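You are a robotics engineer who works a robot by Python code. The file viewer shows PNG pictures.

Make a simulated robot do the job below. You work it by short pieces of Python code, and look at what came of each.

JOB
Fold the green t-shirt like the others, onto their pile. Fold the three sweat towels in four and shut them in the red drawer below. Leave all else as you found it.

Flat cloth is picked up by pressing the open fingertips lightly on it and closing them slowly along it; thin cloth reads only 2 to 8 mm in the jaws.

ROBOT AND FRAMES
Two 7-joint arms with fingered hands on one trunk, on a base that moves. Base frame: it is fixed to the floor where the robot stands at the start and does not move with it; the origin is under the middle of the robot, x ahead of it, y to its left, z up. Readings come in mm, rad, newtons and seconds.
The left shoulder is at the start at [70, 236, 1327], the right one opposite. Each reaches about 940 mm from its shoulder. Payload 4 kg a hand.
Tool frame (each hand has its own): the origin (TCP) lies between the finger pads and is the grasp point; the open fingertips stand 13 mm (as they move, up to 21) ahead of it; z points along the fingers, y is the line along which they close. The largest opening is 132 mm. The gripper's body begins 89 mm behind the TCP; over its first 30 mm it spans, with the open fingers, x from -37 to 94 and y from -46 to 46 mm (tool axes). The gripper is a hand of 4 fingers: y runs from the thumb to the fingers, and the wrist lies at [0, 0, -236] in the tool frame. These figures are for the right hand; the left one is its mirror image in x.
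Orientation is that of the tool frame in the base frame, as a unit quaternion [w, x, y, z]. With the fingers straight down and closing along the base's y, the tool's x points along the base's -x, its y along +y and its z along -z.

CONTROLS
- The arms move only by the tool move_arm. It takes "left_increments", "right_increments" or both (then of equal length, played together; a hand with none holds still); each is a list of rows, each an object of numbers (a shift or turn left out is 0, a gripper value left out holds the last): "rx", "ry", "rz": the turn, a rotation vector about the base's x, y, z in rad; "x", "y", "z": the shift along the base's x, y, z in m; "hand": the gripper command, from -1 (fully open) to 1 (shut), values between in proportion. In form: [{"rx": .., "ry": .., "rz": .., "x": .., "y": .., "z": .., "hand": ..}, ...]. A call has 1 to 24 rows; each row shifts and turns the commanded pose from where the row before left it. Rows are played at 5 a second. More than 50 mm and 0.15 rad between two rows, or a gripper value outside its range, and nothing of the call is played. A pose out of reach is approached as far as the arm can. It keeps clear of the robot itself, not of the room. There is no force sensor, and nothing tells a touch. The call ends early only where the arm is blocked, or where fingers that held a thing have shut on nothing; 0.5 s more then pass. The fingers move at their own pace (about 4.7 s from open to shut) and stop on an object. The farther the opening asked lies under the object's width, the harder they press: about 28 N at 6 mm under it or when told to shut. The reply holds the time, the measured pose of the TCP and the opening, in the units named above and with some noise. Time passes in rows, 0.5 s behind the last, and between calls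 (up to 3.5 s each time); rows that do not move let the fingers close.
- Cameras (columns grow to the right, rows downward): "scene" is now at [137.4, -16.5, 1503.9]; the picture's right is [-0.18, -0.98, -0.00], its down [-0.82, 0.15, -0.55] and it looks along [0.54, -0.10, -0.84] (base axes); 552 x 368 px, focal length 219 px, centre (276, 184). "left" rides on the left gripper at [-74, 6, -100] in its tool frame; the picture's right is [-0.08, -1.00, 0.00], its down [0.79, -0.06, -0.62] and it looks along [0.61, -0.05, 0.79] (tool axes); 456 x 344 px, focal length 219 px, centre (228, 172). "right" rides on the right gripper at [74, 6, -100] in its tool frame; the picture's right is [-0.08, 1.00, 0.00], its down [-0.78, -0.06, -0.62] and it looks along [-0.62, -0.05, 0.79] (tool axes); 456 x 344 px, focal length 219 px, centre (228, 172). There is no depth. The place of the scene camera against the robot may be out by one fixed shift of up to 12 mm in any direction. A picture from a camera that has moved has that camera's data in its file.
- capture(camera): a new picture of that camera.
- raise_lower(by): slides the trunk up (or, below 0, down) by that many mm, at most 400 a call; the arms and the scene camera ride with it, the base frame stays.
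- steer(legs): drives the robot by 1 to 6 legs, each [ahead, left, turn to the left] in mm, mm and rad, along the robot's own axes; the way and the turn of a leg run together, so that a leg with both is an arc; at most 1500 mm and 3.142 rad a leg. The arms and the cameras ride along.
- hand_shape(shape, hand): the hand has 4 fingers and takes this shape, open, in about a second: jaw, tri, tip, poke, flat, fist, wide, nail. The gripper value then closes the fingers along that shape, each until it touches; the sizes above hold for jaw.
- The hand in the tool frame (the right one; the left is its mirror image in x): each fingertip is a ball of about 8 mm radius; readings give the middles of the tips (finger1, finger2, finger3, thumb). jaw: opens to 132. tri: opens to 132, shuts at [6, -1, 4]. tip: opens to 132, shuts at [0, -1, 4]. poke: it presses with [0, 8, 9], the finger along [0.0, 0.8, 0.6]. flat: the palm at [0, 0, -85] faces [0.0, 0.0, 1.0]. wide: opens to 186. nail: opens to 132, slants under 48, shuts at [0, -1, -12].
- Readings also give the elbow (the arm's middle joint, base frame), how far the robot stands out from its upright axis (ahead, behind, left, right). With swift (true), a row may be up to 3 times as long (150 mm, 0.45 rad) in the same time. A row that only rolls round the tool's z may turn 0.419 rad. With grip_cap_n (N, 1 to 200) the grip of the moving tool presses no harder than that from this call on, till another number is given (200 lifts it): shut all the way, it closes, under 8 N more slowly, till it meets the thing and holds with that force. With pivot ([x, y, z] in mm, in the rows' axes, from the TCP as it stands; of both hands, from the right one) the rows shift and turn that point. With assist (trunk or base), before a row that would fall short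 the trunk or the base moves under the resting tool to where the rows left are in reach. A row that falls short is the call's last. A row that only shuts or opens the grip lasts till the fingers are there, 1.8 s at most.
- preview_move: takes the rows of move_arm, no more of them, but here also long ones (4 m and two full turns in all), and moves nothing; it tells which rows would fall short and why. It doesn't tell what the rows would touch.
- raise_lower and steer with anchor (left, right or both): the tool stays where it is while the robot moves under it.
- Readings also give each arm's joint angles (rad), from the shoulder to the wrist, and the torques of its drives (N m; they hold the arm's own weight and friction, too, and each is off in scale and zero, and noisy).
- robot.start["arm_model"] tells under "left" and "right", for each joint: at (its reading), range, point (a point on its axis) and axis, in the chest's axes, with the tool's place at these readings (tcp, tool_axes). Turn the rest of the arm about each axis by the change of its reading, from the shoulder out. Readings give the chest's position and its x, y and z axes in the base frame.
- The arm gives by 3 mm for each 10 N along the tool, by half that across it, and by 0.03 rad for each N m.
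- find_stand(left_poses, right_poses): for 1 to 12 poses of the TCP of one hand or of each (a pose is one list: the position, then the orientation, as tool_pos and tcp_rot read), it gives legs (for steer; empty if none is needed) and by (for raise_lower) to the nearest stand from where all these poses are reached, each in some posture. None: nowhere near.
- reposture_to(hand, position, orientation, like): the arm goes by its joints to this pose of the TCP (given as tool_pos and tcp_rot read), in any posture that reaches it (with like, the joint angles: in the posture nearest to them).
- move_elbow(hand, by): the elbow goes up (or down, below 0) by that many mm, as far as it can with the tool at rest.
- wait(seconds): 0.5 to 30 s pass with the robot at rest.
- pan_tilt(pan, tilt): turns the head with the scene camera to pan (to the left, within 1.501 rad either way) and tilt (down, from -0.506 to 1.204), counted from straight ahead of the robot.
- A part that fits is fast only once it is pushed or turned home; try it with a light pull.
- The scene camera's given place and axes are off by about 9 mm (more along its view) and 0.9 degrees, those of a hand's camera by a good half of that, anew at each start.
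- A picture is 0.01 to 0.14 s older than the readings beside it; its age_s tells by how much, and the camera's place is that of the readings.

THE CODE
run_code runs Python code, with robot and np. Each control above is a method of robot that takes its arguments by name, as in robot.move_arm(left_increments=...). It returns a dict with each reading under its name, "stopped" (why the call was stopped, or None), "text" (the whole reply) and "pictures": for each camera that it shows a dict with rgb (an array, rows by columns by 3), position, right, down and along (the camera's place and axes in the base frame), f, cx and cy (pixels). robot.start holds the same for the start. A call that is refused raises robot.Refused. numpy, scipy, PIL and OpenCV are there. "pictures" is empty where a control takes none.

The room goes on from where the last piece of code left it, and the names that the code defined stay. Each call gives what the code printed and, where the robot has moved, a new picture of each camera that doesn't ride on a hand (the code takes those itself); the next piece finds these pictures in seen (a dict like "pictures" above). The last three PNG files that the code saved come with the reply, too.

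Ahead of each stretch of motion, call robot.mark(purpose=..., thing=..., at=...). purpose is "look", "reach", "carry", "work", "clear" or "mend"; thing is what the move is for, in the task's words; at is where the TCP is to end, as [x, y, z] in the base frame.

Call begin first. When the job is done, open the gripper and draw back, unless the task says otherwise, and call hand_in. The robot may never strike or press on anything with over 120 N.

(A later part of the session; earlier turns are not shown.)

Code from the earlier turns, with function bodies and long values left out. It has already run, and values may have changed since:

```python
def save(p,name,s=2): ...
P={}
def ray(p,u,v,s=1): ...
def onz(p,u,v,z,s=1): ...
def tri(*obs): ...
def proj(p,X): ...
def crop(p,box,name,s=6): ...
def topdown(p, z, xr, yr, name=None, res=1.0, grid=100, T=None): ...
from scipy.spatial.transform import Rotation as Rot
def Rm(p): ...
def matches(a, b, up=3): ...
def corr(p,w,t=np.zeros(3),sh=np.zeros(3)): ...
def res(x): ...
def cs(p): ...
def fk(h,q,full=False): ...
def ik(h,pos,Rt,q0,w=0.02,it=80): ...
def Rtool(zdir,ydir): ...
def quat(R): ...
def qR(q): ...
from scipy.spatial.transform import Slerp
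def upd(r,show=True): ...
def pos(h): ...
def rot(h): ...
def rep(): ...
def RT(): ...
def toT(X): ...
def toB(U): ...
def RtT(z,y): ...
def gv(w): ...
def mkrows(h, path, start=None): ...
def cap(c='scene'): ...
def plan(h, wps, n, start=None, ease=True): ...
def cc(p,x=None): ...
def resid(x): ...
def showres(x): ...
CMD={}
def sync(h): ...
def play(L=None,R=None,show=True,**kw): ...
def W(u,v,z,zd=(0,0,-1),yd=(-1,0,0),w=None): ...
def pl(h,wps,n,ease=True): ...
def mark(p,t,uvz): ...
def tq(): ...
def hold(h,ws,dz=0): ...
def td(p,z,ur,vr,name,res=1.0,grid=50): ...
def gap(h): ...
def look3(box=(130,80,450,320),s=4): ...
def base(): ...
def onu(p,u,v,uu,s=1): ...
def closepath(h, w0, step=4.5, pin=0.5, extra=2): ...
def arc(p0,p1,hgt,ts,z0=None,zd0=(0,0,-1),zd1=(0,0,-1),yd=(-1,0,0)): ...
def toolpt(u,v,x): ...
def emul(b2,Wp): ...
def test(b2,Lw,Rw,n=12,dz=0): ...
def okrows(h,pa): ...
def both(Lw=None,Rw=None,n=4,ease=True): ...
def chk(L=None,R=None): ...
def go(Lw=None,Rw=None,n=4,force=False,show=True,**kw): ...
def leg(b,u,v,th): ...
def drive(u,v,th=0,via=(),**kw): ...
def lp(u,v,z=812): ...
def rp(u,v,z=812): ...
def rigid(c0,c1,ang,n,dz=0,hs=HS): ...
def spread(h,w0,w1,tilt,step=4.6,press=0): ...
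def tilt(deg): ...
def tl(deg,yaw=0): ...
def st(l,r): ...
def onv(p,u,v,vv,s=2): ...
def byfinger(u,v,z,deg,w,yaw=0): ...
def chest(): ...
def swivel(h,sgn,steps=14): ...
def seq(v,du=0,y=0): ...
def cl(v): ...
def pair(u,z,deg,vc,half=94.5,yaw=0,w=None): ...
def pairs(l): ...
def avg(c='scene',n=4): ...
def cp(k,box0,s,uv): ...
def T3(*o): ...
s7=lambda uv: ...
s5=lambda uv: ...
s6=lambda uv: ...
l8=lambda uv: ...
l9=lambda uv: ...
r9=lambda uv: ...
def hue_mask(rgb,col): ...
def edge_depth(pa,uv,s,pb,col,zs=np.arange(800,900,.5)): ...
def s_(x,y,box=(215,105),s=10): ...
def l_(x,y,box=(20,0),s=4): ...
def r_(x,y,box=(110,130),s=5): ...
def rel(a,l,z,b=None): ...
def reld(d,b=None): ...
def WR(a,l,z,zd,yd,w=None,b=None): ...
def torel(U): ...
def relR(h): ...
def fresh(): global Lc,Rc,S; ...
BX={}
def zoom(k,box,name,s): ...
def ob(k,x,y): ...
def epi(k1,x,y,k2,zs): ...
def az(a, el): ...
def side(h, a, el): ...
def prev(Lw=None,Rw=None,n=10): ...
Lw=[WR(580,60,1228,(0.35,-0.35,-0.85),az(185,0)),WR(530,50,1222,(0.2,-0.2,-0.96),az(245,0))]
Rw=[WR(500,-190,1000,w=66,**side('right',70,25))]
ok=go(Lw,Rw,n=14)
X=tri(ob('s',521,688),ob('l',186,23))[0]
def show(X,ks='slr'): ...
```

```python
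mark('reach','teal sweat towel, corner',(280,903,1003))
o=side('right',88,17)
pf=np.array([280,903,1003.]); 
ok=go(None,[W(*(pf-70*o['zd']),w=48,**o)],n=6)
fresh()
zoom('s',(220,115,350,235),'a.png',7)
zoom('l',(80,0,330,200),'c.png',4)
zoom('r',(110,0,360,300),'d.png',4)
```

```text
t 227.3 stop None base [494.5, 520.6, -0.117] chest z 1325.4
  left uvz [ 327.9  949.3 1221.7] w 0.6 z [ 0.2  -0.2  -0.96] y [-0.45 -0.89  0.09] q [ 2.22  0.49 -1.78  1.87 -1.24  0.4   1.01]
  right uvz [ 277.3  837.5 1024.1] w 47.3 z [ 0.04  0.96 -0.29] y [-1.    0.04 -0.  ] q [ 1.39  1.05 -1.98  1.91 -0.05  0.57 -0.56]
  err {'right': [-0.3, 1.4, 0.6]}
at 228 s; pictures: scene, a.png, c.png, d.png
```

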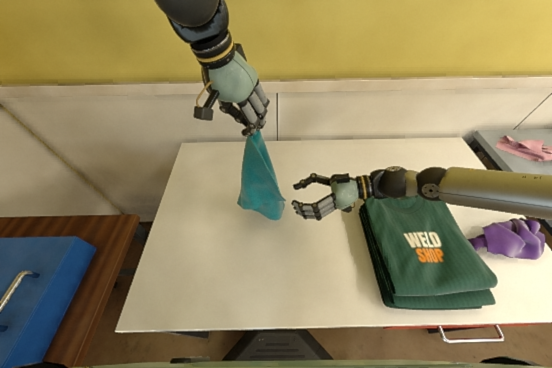

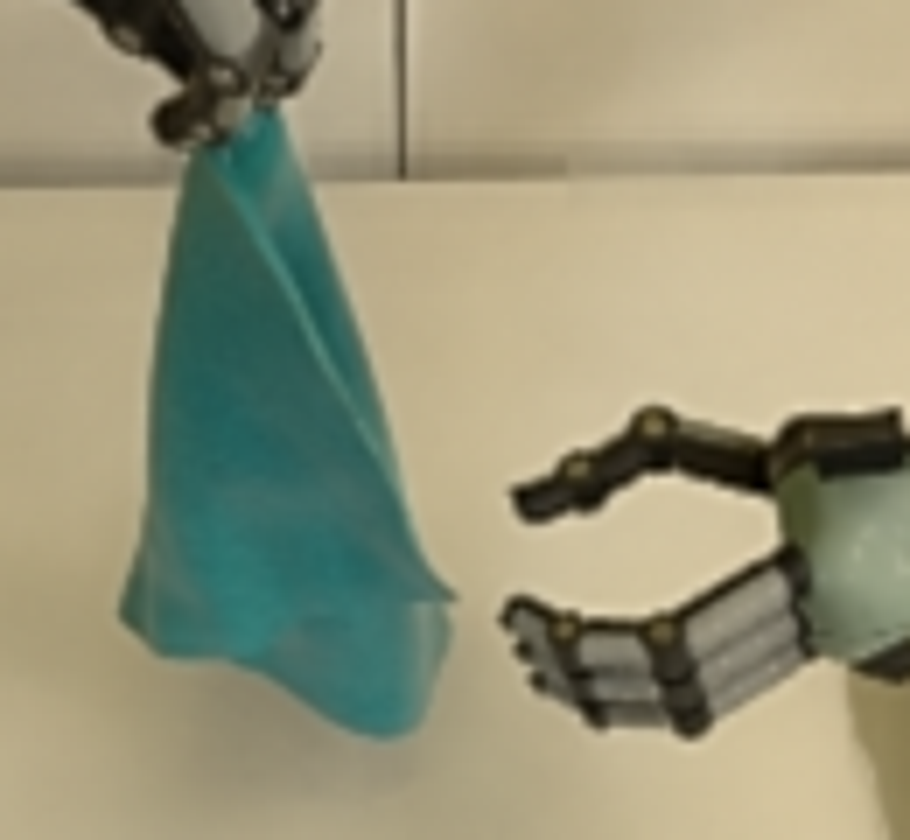

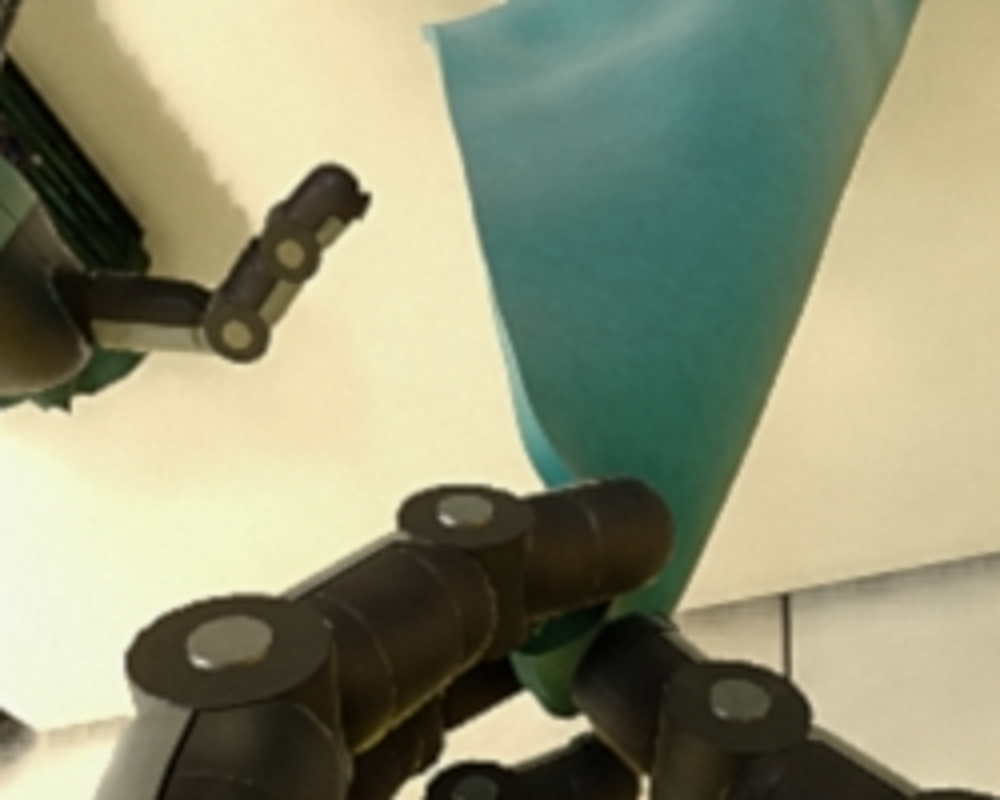

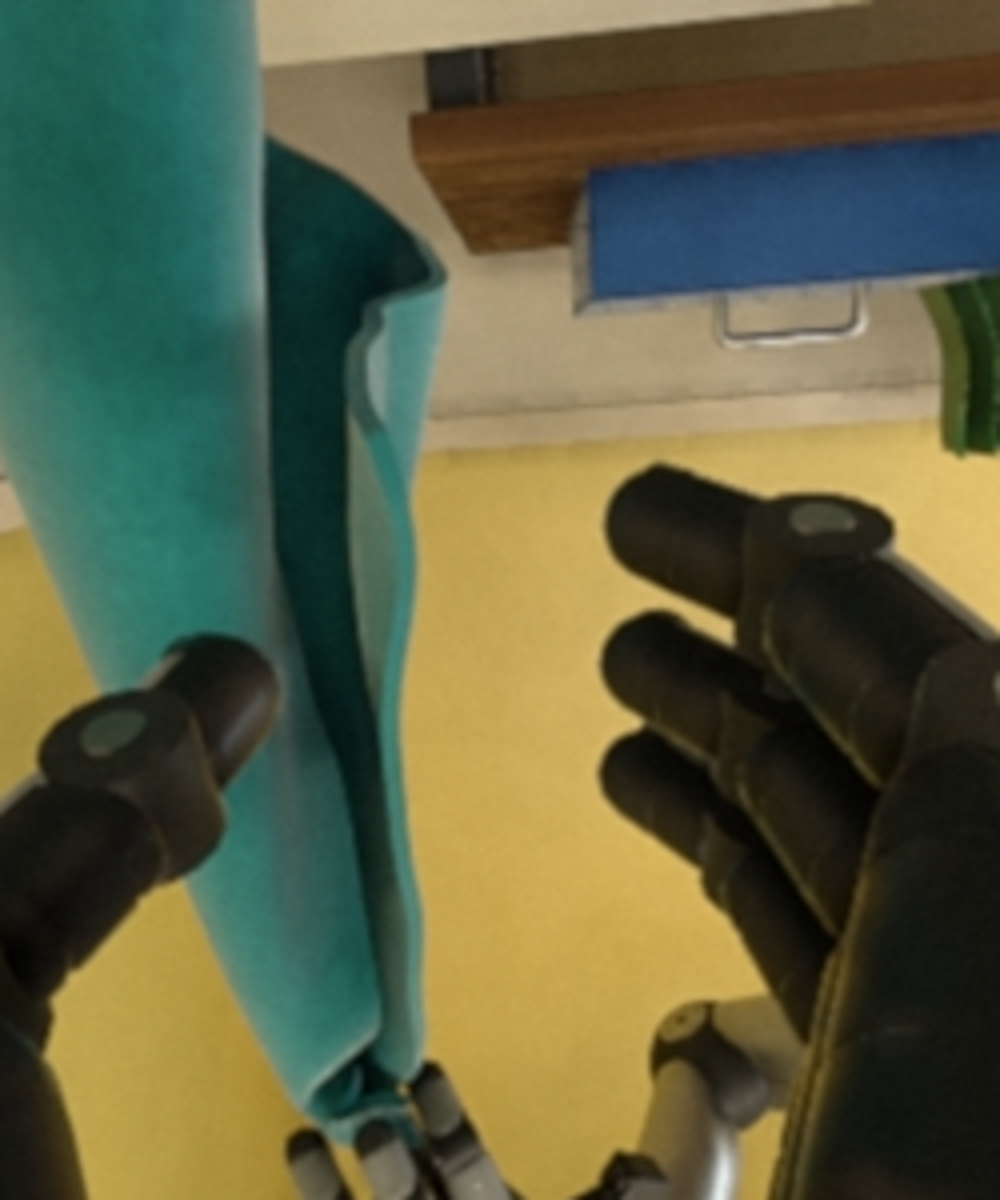

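```python
print('C',T3(ob('l',424,26),ob('r',378,425)),T3(ob('s',458,600),ob('r',378,425)),T3(ob('s',458,600),ob('l',424,26)))
def onvv(k,x,y,vv):
    p,a,b,_=ob(k,x,y); o,d=ray(p,a,b); o=toT(o); d=RT().T@d; return (o+d*(vv-o[1])/d[1]).round(0)
for xy in [(405,560),(392,700),(412,920)]:
    print(xy); 
    for vv in (885,895,905,920): X=onvv('r',*xy,vv); print(X,end=''); show(toB(X),'sl')
for xy in [(272,500),(290,620),(355,400),(355,560)]:
    print(xy,[onvv('r',*xy,vv).tolist() for vv in (900,920)])
```

```text
C (array([291., 875., 985.]), [0.2, 0.2]) (array([291., 872., 985.]), [1.1, 1.1]) (array([292., 873., 984.]), [2.0, 2.0])
(405, 560)
[ 290.  885. 1010.]   s [425. 571.]   l [431.  41.]
[ 291.  895. 1013.]   s [400. 565.]   l [461.  34.]
[ 293.  905. 1015.]   s [374. 559.]   l [494.  29.]
[ 295.  920. 1018.]   s [336. 551.]   l [544.  18.]
(392, 700)
[ 295.  885. 1039.]   s [426. 518.]   l [416. 100.]
[ 297.  895. 1043.]   s [399. 508.]   l [448.  99.]
[ 299.  905. 1047.]   s [373. 498.]   l [482.  98.]
[ 301.  920. 1053.]   s [332. 484.]   l [533.  93.]
(412, 920)
[ 296.  885. 1092.]   s [427. 427.]   l [364. 195.]
[ 298.  895. 1099.]   s [398. 411.]   l [397. 202.]
[ 300.  905. 1107.]   s [369. 392.]   l [431. 212.]
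[ 302.  920. 1117.]   s [325. 369.]   l [486. 220.]
(272, 500) [[318.0, 900.0, 1000.0], [324.0, 920.0, 1003.0]]
(290, 620) [[318.0, 900.0, 1025.0], [324.0, 920.0, 1031.0]]
(355, 400) [[299.0, 900.0, 981.0], [302.0, 920.0, 982.0]]
(355, 560) [[302.0, 900.0, 1013.0], [306.0, 920.0, 1017.0]]
at 228 s; pictures: none, as the robot has not moved
```

```python
mark('reach','teal sweat towel, corner',(298,904,1005))
R=pl('right',[W(277,904,1005,w=47,**o)],4)
play(None,R,show=False)
play(None,closepath('right',47,pin=0.47))
print(gap('right'),gap('left'))
fresh()
zoom('s',(220,115,350,235),'a.png',7)
zoom('l',(80,0,330,200),'c.png',4)
zoom('r',(110,0,360,300),'d.png',4)
```

```text
t 232.2 stop None base [494.5, 520.6, -0.117] chest z 1325.8
  left uvz [ 328.1  949.6 1221.6] w 0.6 z [ 0.2  -0.2  -0.96] y [-0.45 -0.89  0.09] q [ 2.22  0.49 -1.78  1.88 -1.24  0.4   1.01]
  right uvz [ 296.3  903.9 1005.4] w 3.1 z [ 0.04  0.96 -0.29] y [-1.    0.04  0.  ] q [ 1.33  0.86 -1.95  1.82  0.    0.47 -0.51]
  err {'right': [-0.4, 0.6, 0.4]}
19.0 21.0
at 233 s; pictures: scene, a.png, c.png, d.png
```

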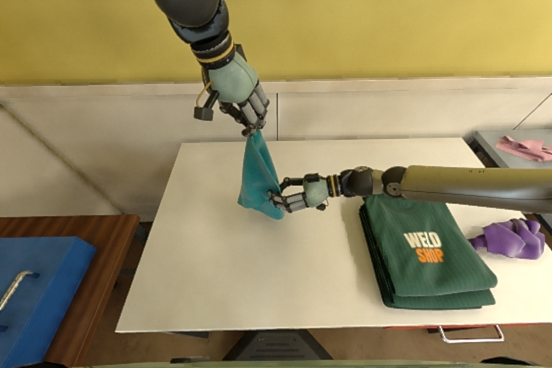

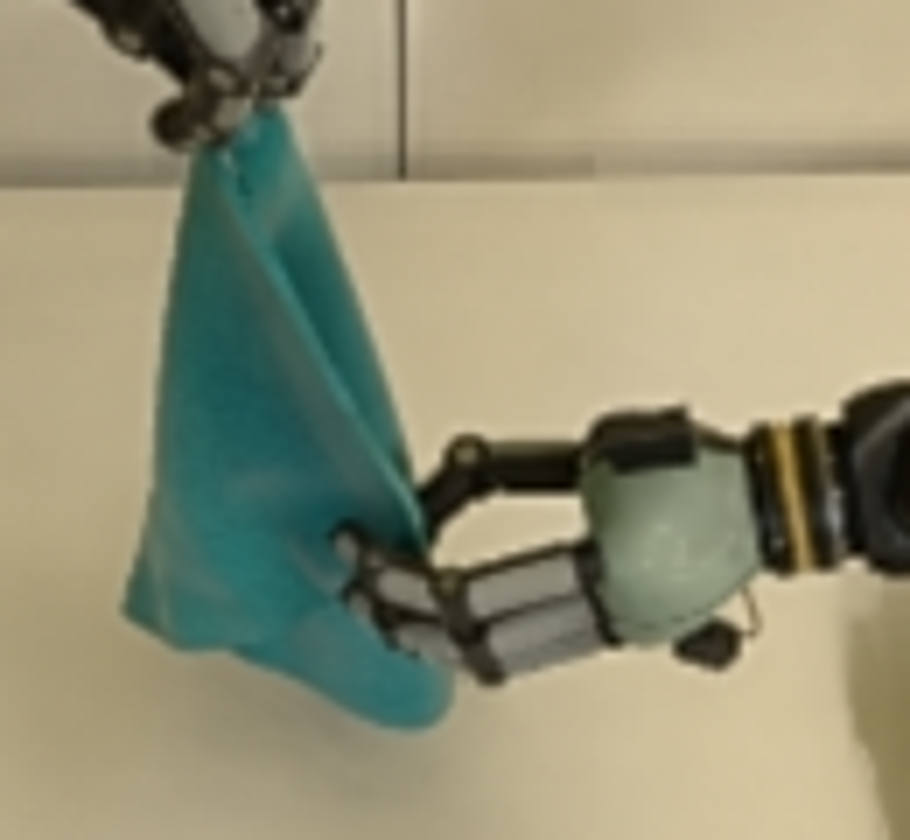

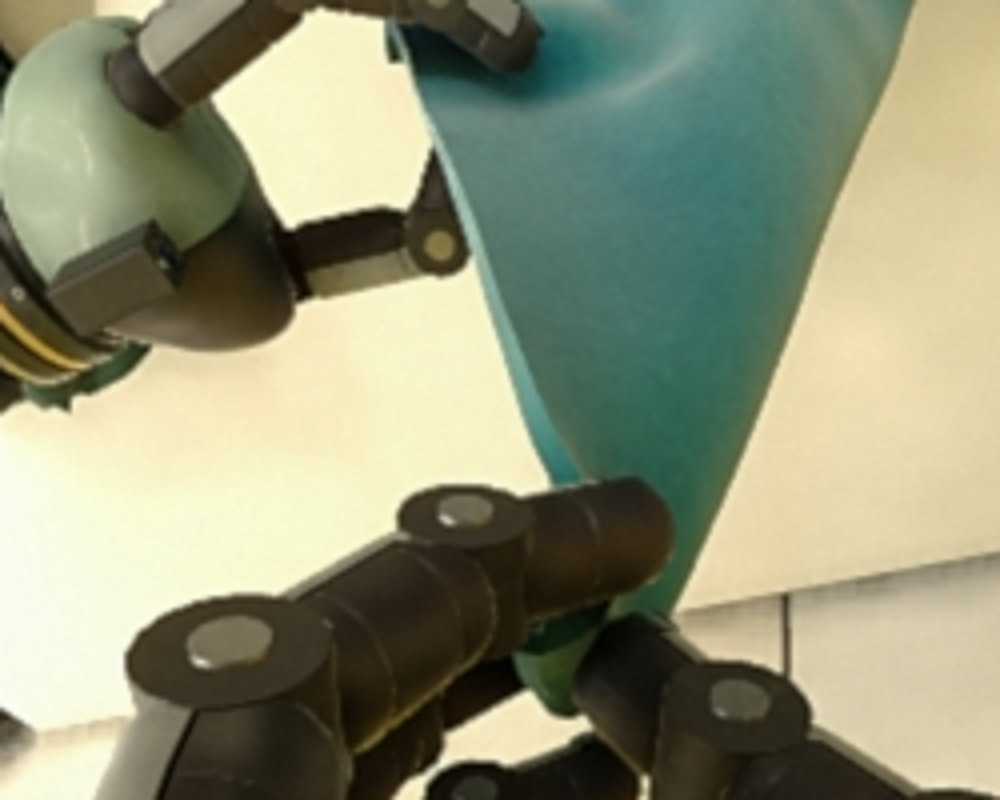

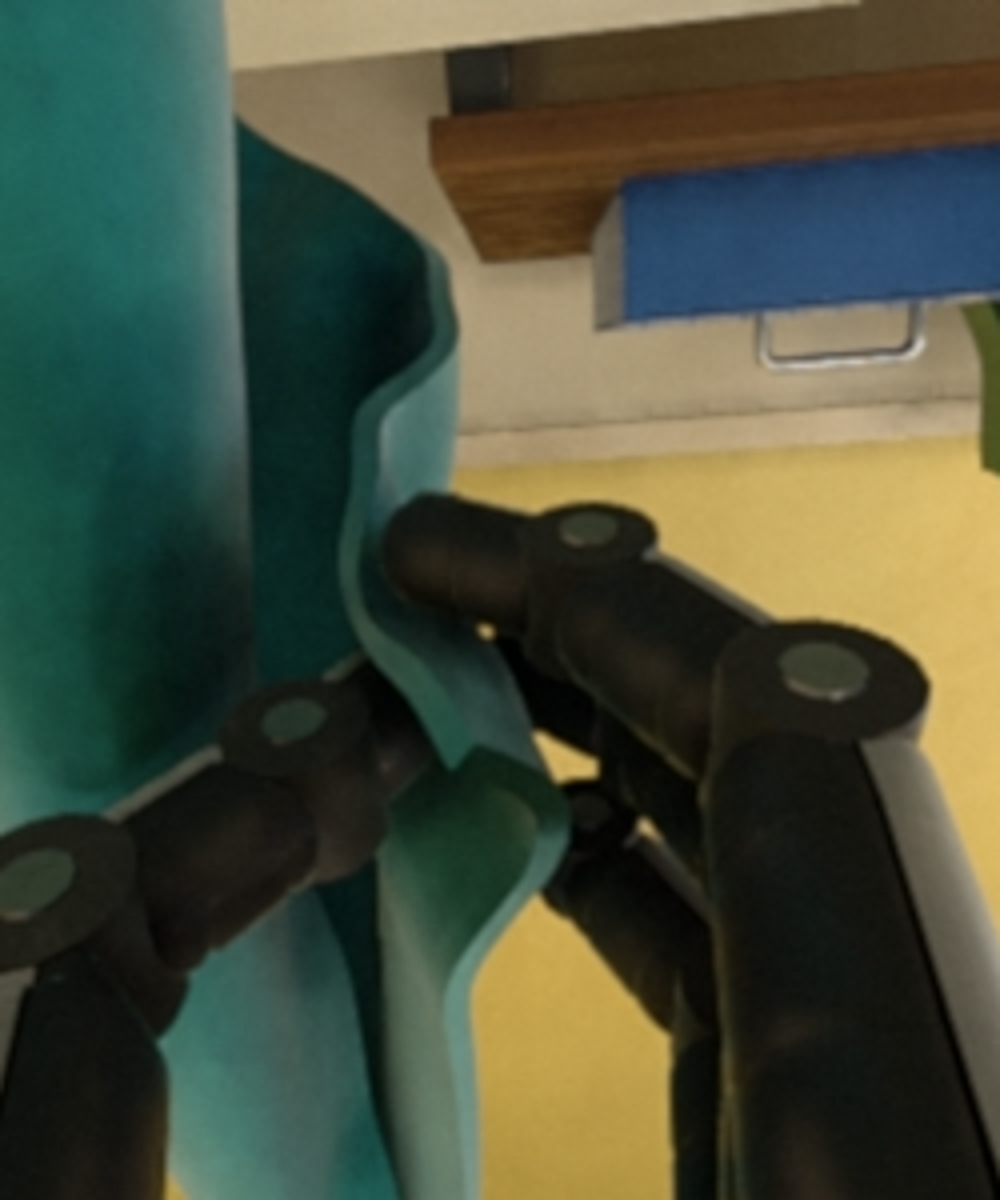

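```python
mark('work','teal sweat towel, spread it',(320,790,1215))
pL0=toT(CMD['left'][0]); pR0=toT(CMD['right'][0]); print(pL0,pR0,np.linalg.norm(pL0-pR0))
Lw=[];Rw=[]
for t in (0.25,0.5,0.75,1):
    pl_=pL0+t*(np.array([320,1010,1215])-pL0)
    a=np.radians(12+t*78); d=np.array([-32*(1-t),-np.sin(a)*221,-np.cos(a)*221])
    RL=Slerp([0,1],Rot.from_matrix([CMD['left'][1],RtT(**dict(z=tl(22,-10)['zd'],y=tl(22,-10)['yd']))]))(t).as_matrix()
    RR=Slerp([0,1],Rot.from_matrix([CMD['right'][1],RtT(**dict(z=tl(22,0)['zd'],y=tl(22,0)['yd']))]))(t).as_matrix()
    Lw.append((toB(pl_),RL,None)); Rw.append((toB(pl_+d),RR,None))
ok=go(Lw,Rw,n=12); print(ok,gap('left'),gap('right'))
robot.wait(seconds=0.5)
look3((150,40,410,280),4)
```

```text
[ 328.543  949.627 1222.   ] [ 296.728  903.311 1005.   ] 224.15700222280245
t 235.5 stop None base [494.5, 520.6, -0.117] chest z 1325.1
  left uvz [ 319.6 1011.1 1215.4] w 0.6 z [ 0.37 -0.06 -0.93] y [-0.91  0.16 -0.38] q [ 2.38  0.56 -1.94  2.11 -1.21  0.24 -0.19]
  right uvz [ 320.3  790.9 1215.8] w 0.3 z [ 0.38 -0.   -0.93] y [-0.93  0.   -0.38] q [ 2.39  0.5  -1.94  2.08 -1.25  0.25 -0.01]
  err {'left': [-0.4, 1.1, 0.4], 'right': [0.3, 1.9, 0.8]}
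True 21.0 19.4
at 236 s; pictures: scene, a.png, b.png
```

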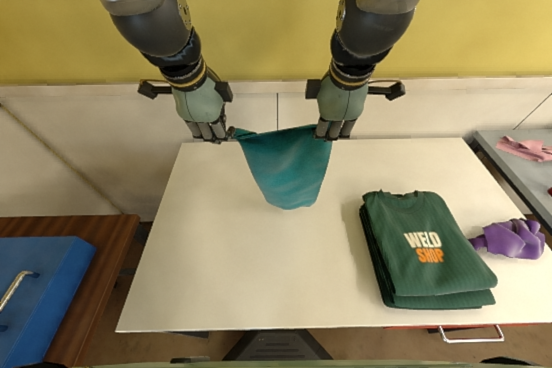

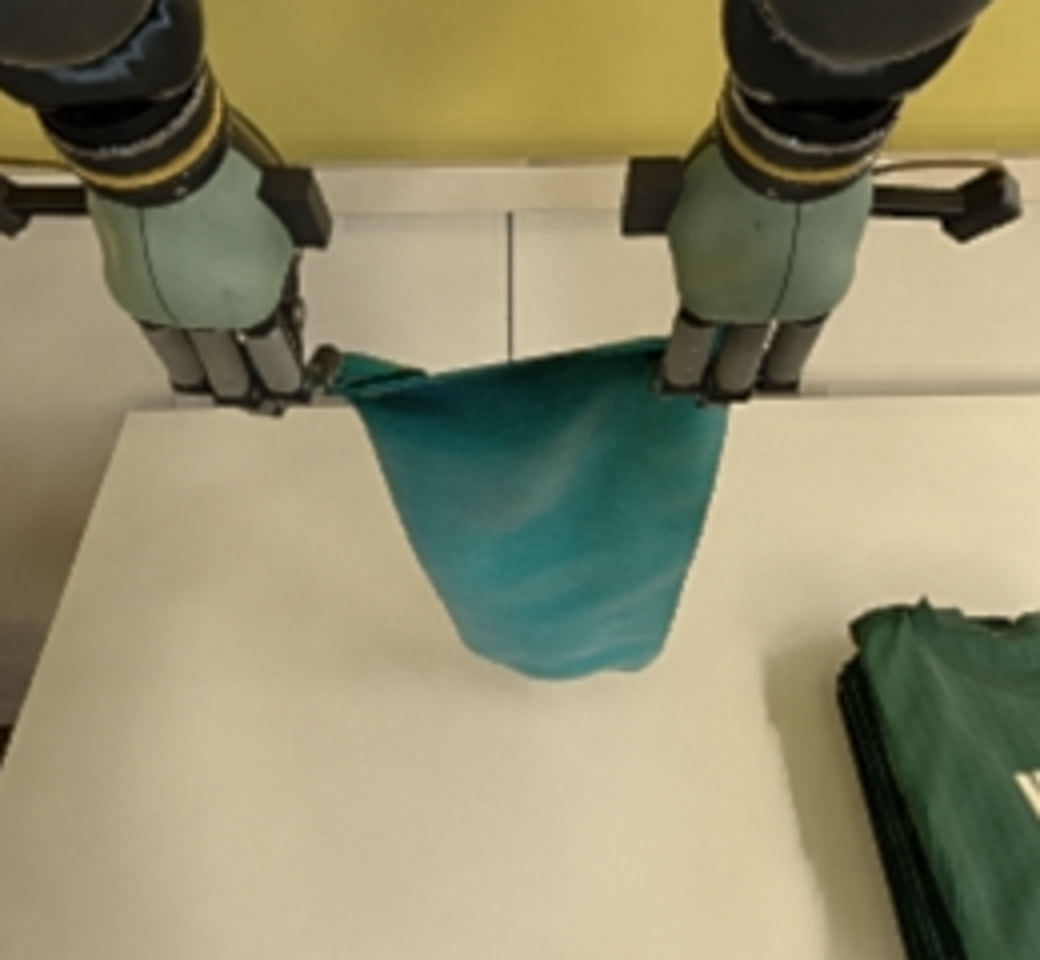

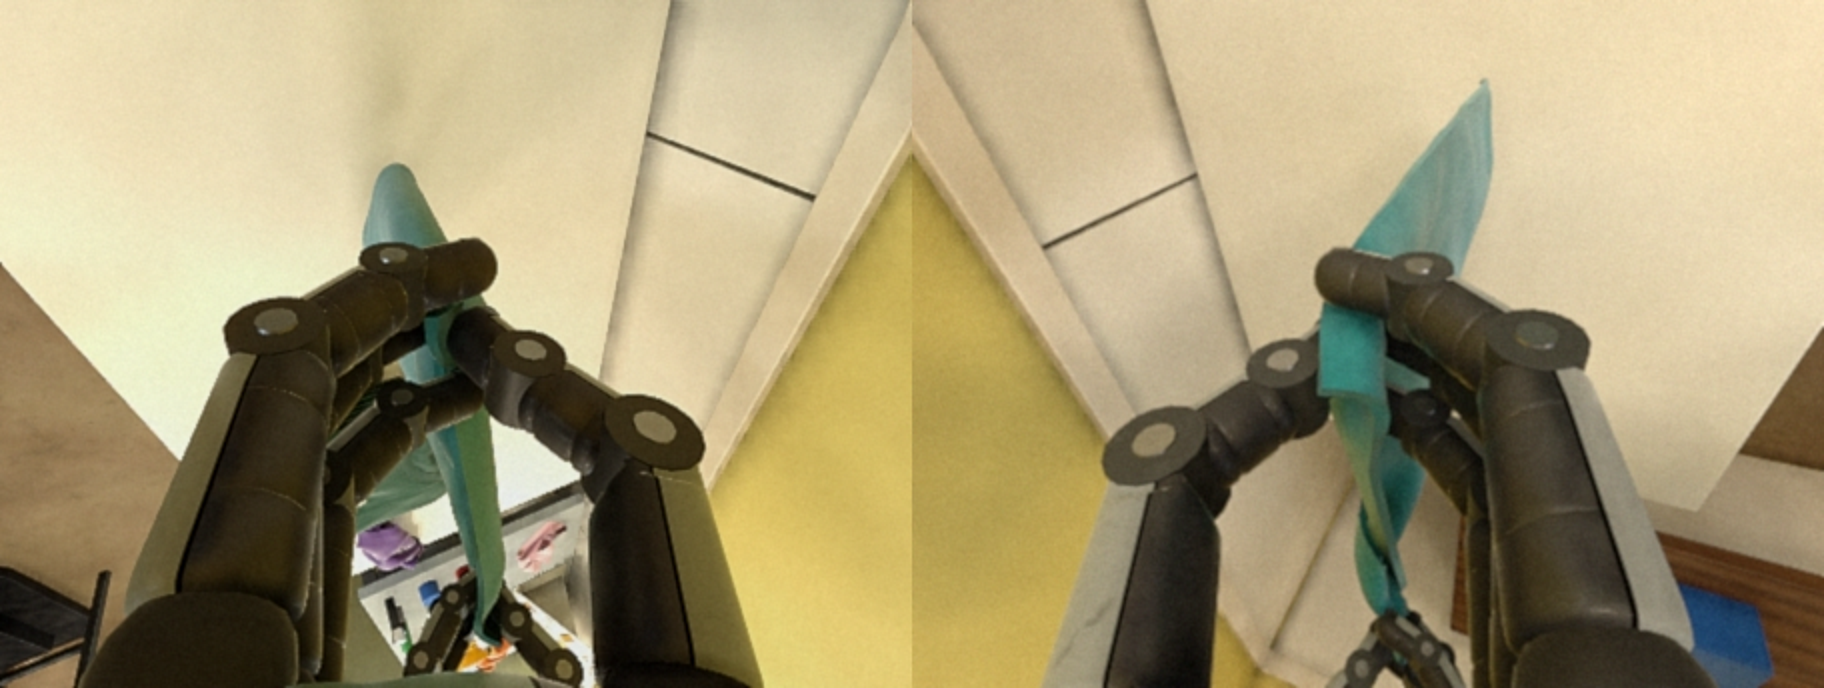

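```python
fresh()
zoom('s',(210,110,350,225),'a.png',8)
zoom('l',(160,60,290,344),'c.png',4)
zoom('r',(180,20,320,344),'d.png',4)
```

```text
at 239 s; pictures: a.png, c.png, d.png
```

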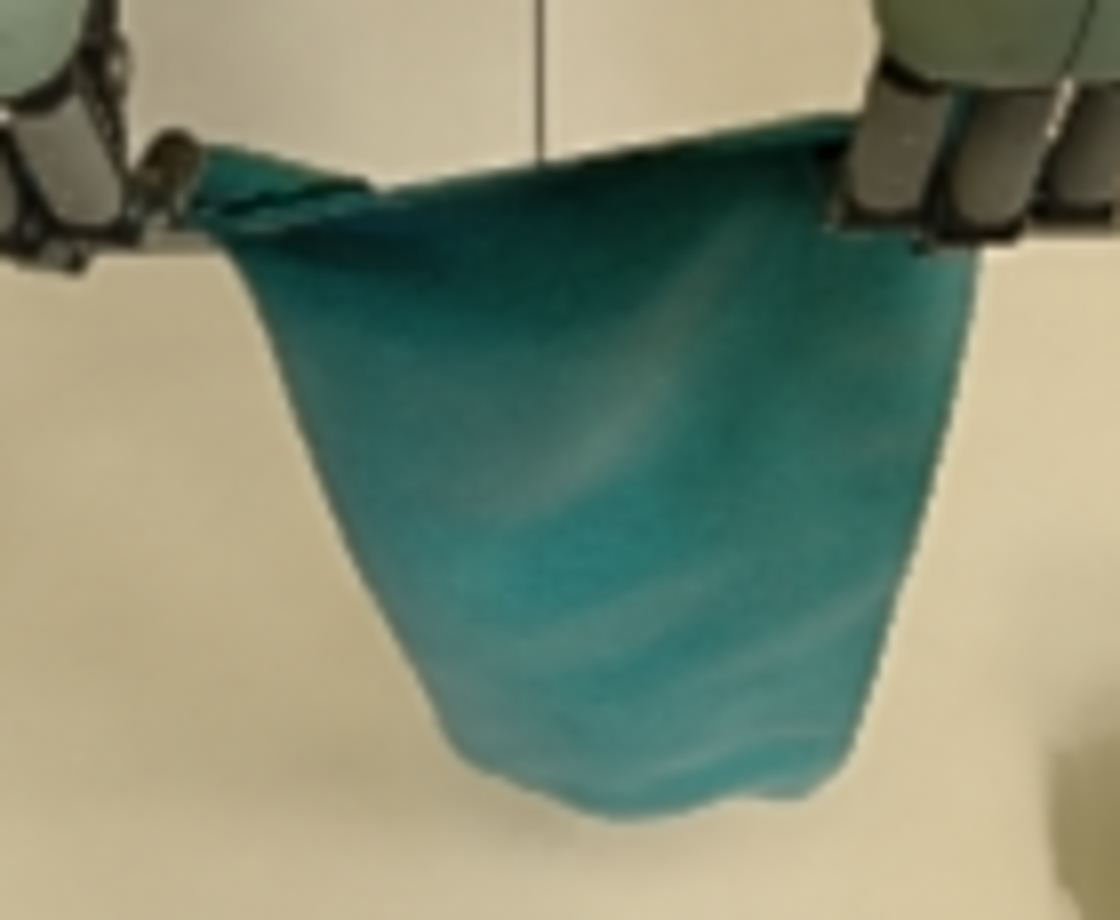

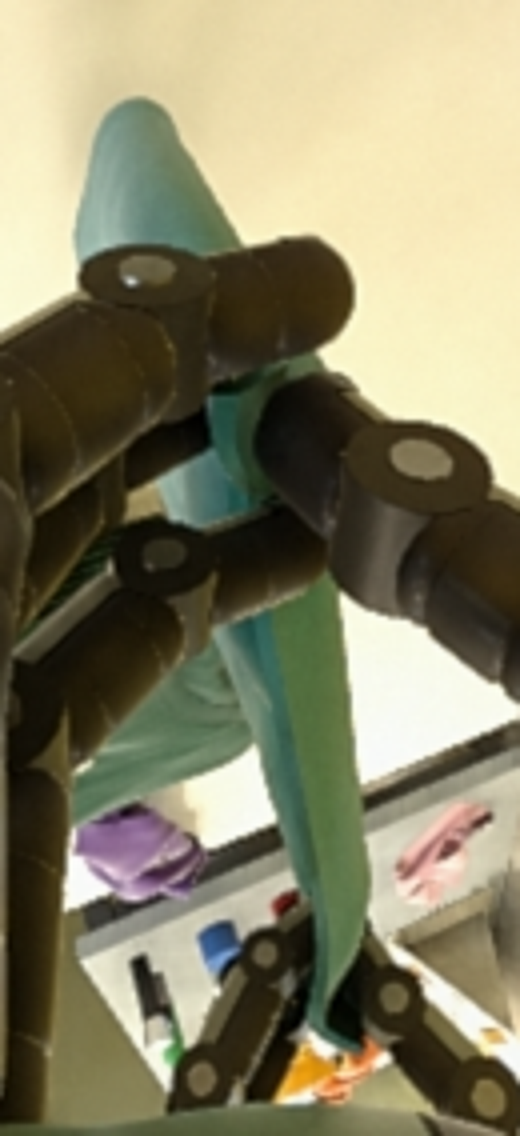

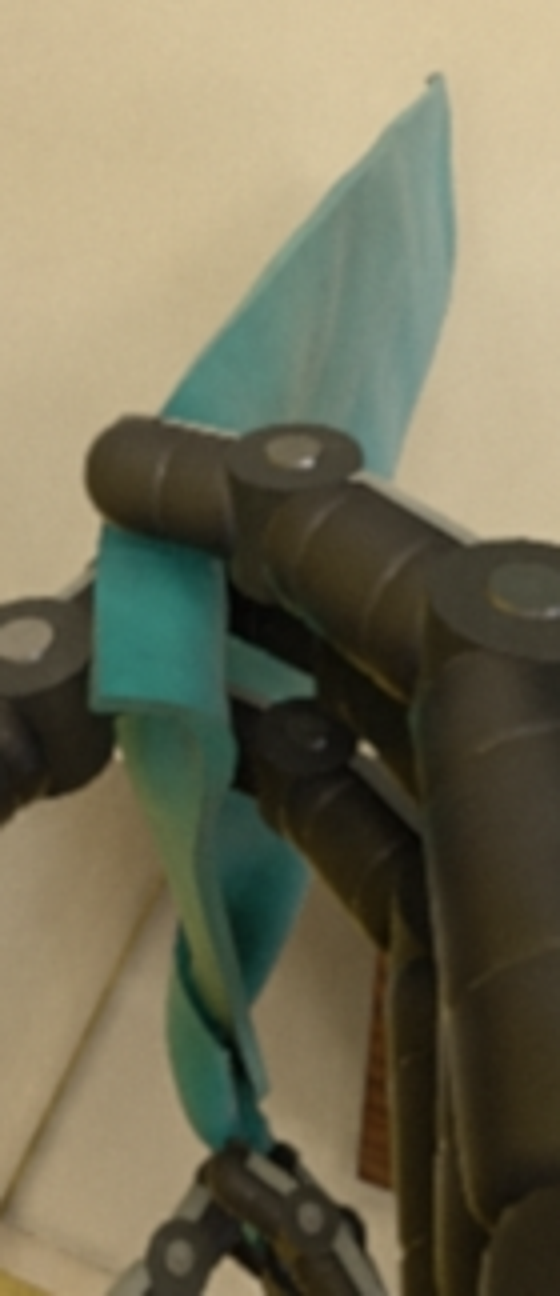

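```python
print('BR');epi('r',438,73,'s',[860,880,900,920,940])
print('K1',T3(ob('s',372,185),ob('r',178,930)))
print('BL');epi('l',138,98,'s',[830,860,880,900,920,940])
```

```text
BR
   [343. 767. 860.] s [836. 781.]
   [340. 764. 880.] s [849. 763.]
   [337. 762. 900.] s [863. 743.]
   [334. 759. 920.] s [877. 722.]
   [331. 757. 940.] s [892. 700.]
K1 (array([ 352.,  941., 1177.]), [3.2, 3.2])
BL
   [384. 923. 830.] s [475. 743.]
   [378. 934. 860.] s [449. 719.]
   [374. 941. 880.] s [430. 701.]
   [370. 948. 900.] s [411. 683.]
   [366. 955. 920.] s [390. 664.]
   [362. 963. 940.] s [368. 644.]
at 239 s; pictures: none, as the robot has not moved
```

```python
pR0=toT(CMD['right'][0]); pL0=toT(CMD['left'][0])
def RW(o): return RtT(o['zd'],o['yd'])
def sl(R0,R1,t): return Slerp([0,1],Rot.from_matrix([R0,R1]))(t).as_matrix()
oL=side('left',-80,25)
Lw=[];Rw=[]
for t in (0.25,0.5,0.75,1):
    pr=pR0+t*(np.array([330,850,1285])-pR0)
    a=np.radians(90-t*62); d=np.array([10*t,np.sin(a)*218,-np.cos(a)*218])
    Lw.append((toB(pr+d),sl(CMD['left'][1],RW(oL),t),None)); Rw.append((toB(pr),sl(CMD['right'][1],RW(tl(30,5)),t),None))
print(toT(Lw[-1][0]))
r=prev(Lw,Rw)
```

```text
[ 340.     952.345 1092.517]
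10 ['every row is in reach']
at 239 s; pictures: scene
```

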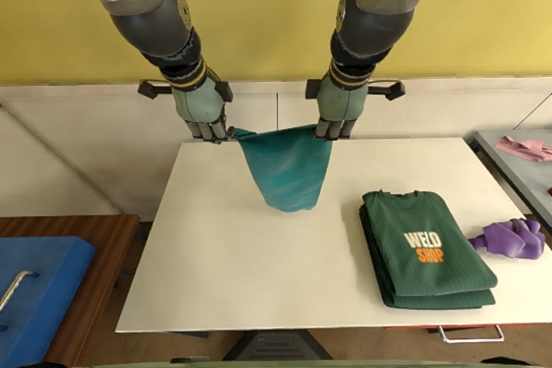

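```python
mark('work','teal sweat towel, hang it by the right corner',(340,952,1092))
ok=go(Lw,Rw,n=10,show=False)
mark('clear','teal sweat towel',(325,1090,1050))
play(hold('left',[10,20,28,34]),None,show=False)
ok=go([W(333,1020,1095,w=48,**oL),W(325,1090,1050,w=48,**side('left',-85,20))],None,n=6)
robot.wait(seconds=1)
print(gap('right'))
look3((150,40,410,280),4)
```

```text
t 246.2 stop None base [494.5, 520.6, -0.117] chest z 1325.1
  left uvz [ 323.7 1089.  1049.6] w 47.3 z [ 0.08 -0.94 -0.34] y [-1.   -0.08 -0.  ] q [ 1.56  1.21 -2.04  1.75 -0.17  0.83 -0.57]
  right uvz [ 330.8  851.8 1285.1] w 0.0 z [ 0.5   0.04 -0.87] y [-0.86 -0.08 -0.5 ] q [ 2.52  0.37 -1.91  2.01 -1.2   0.28 -0.02]
  err {'left': [-1.3, -1.0, -0.4]}
19.4
at 247 s; pictures: scene, a.png, b.png
```

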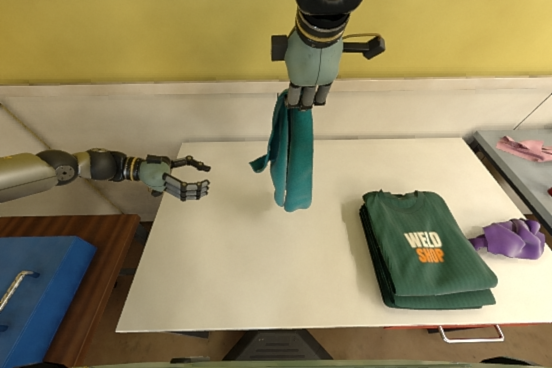

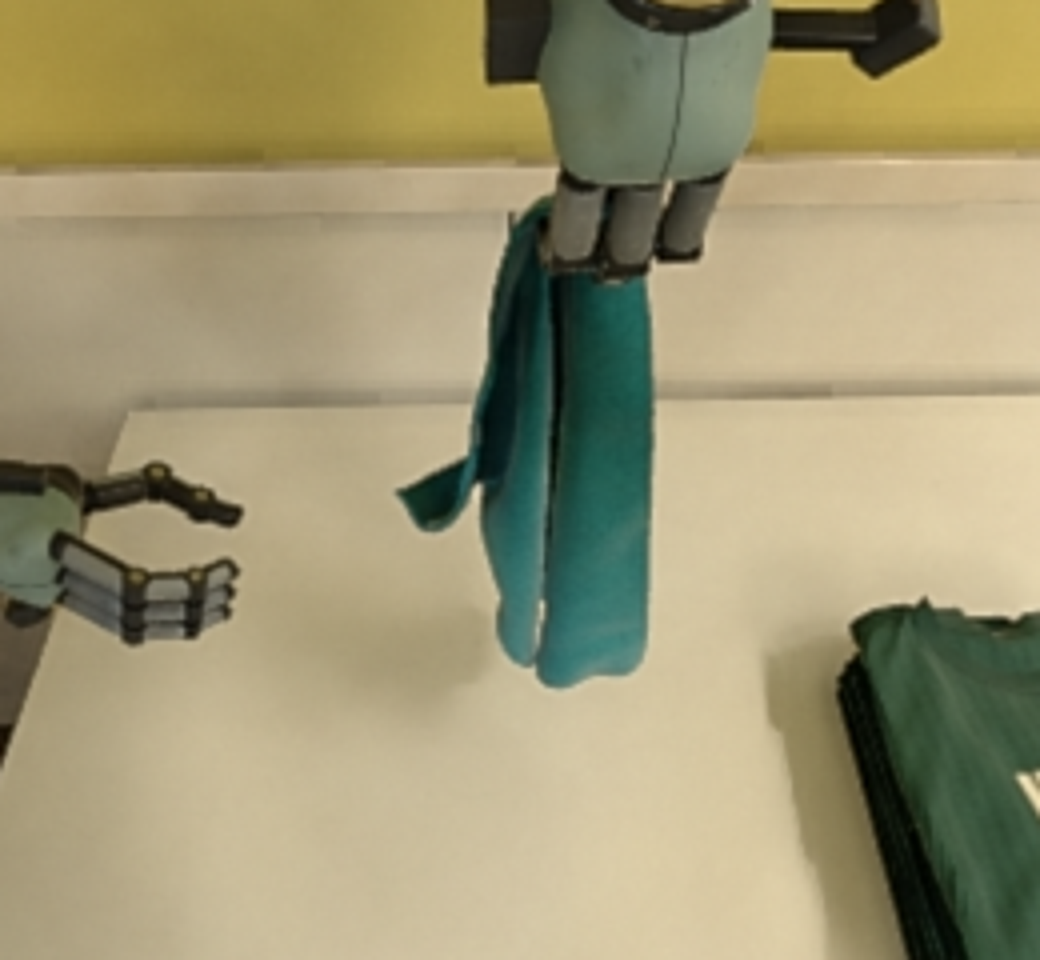

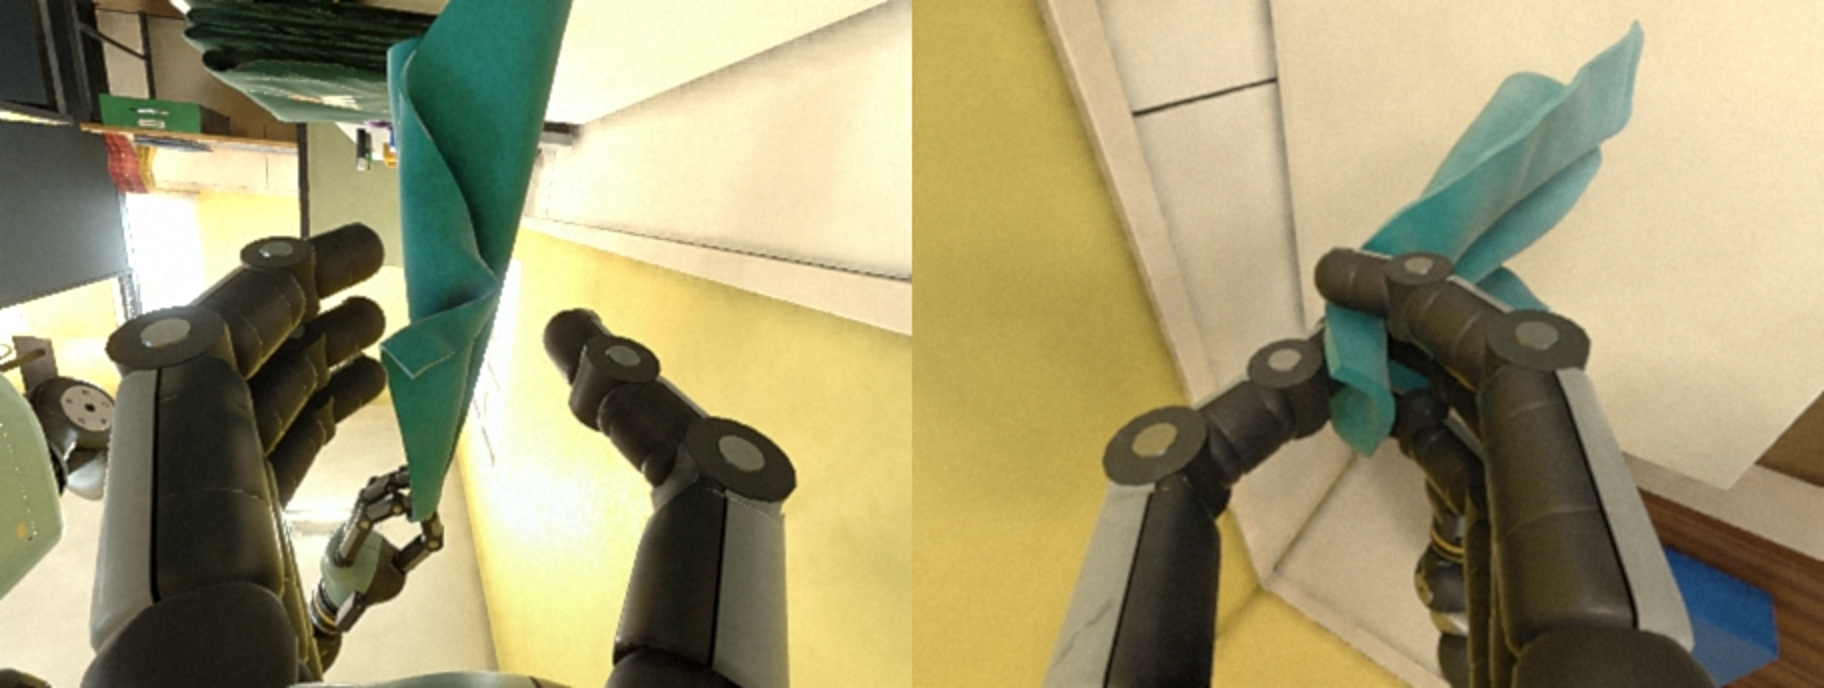

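```python
fresh()
zoom('s',(235,80,325,220),'a.png',8)
zoom('l',(170,0,300,270),'c.png',5)
zoom('r',(190,0,380,240),'d.png',4)
```

```text
at 249 s; pictures: a.png, c.png, d.png
```

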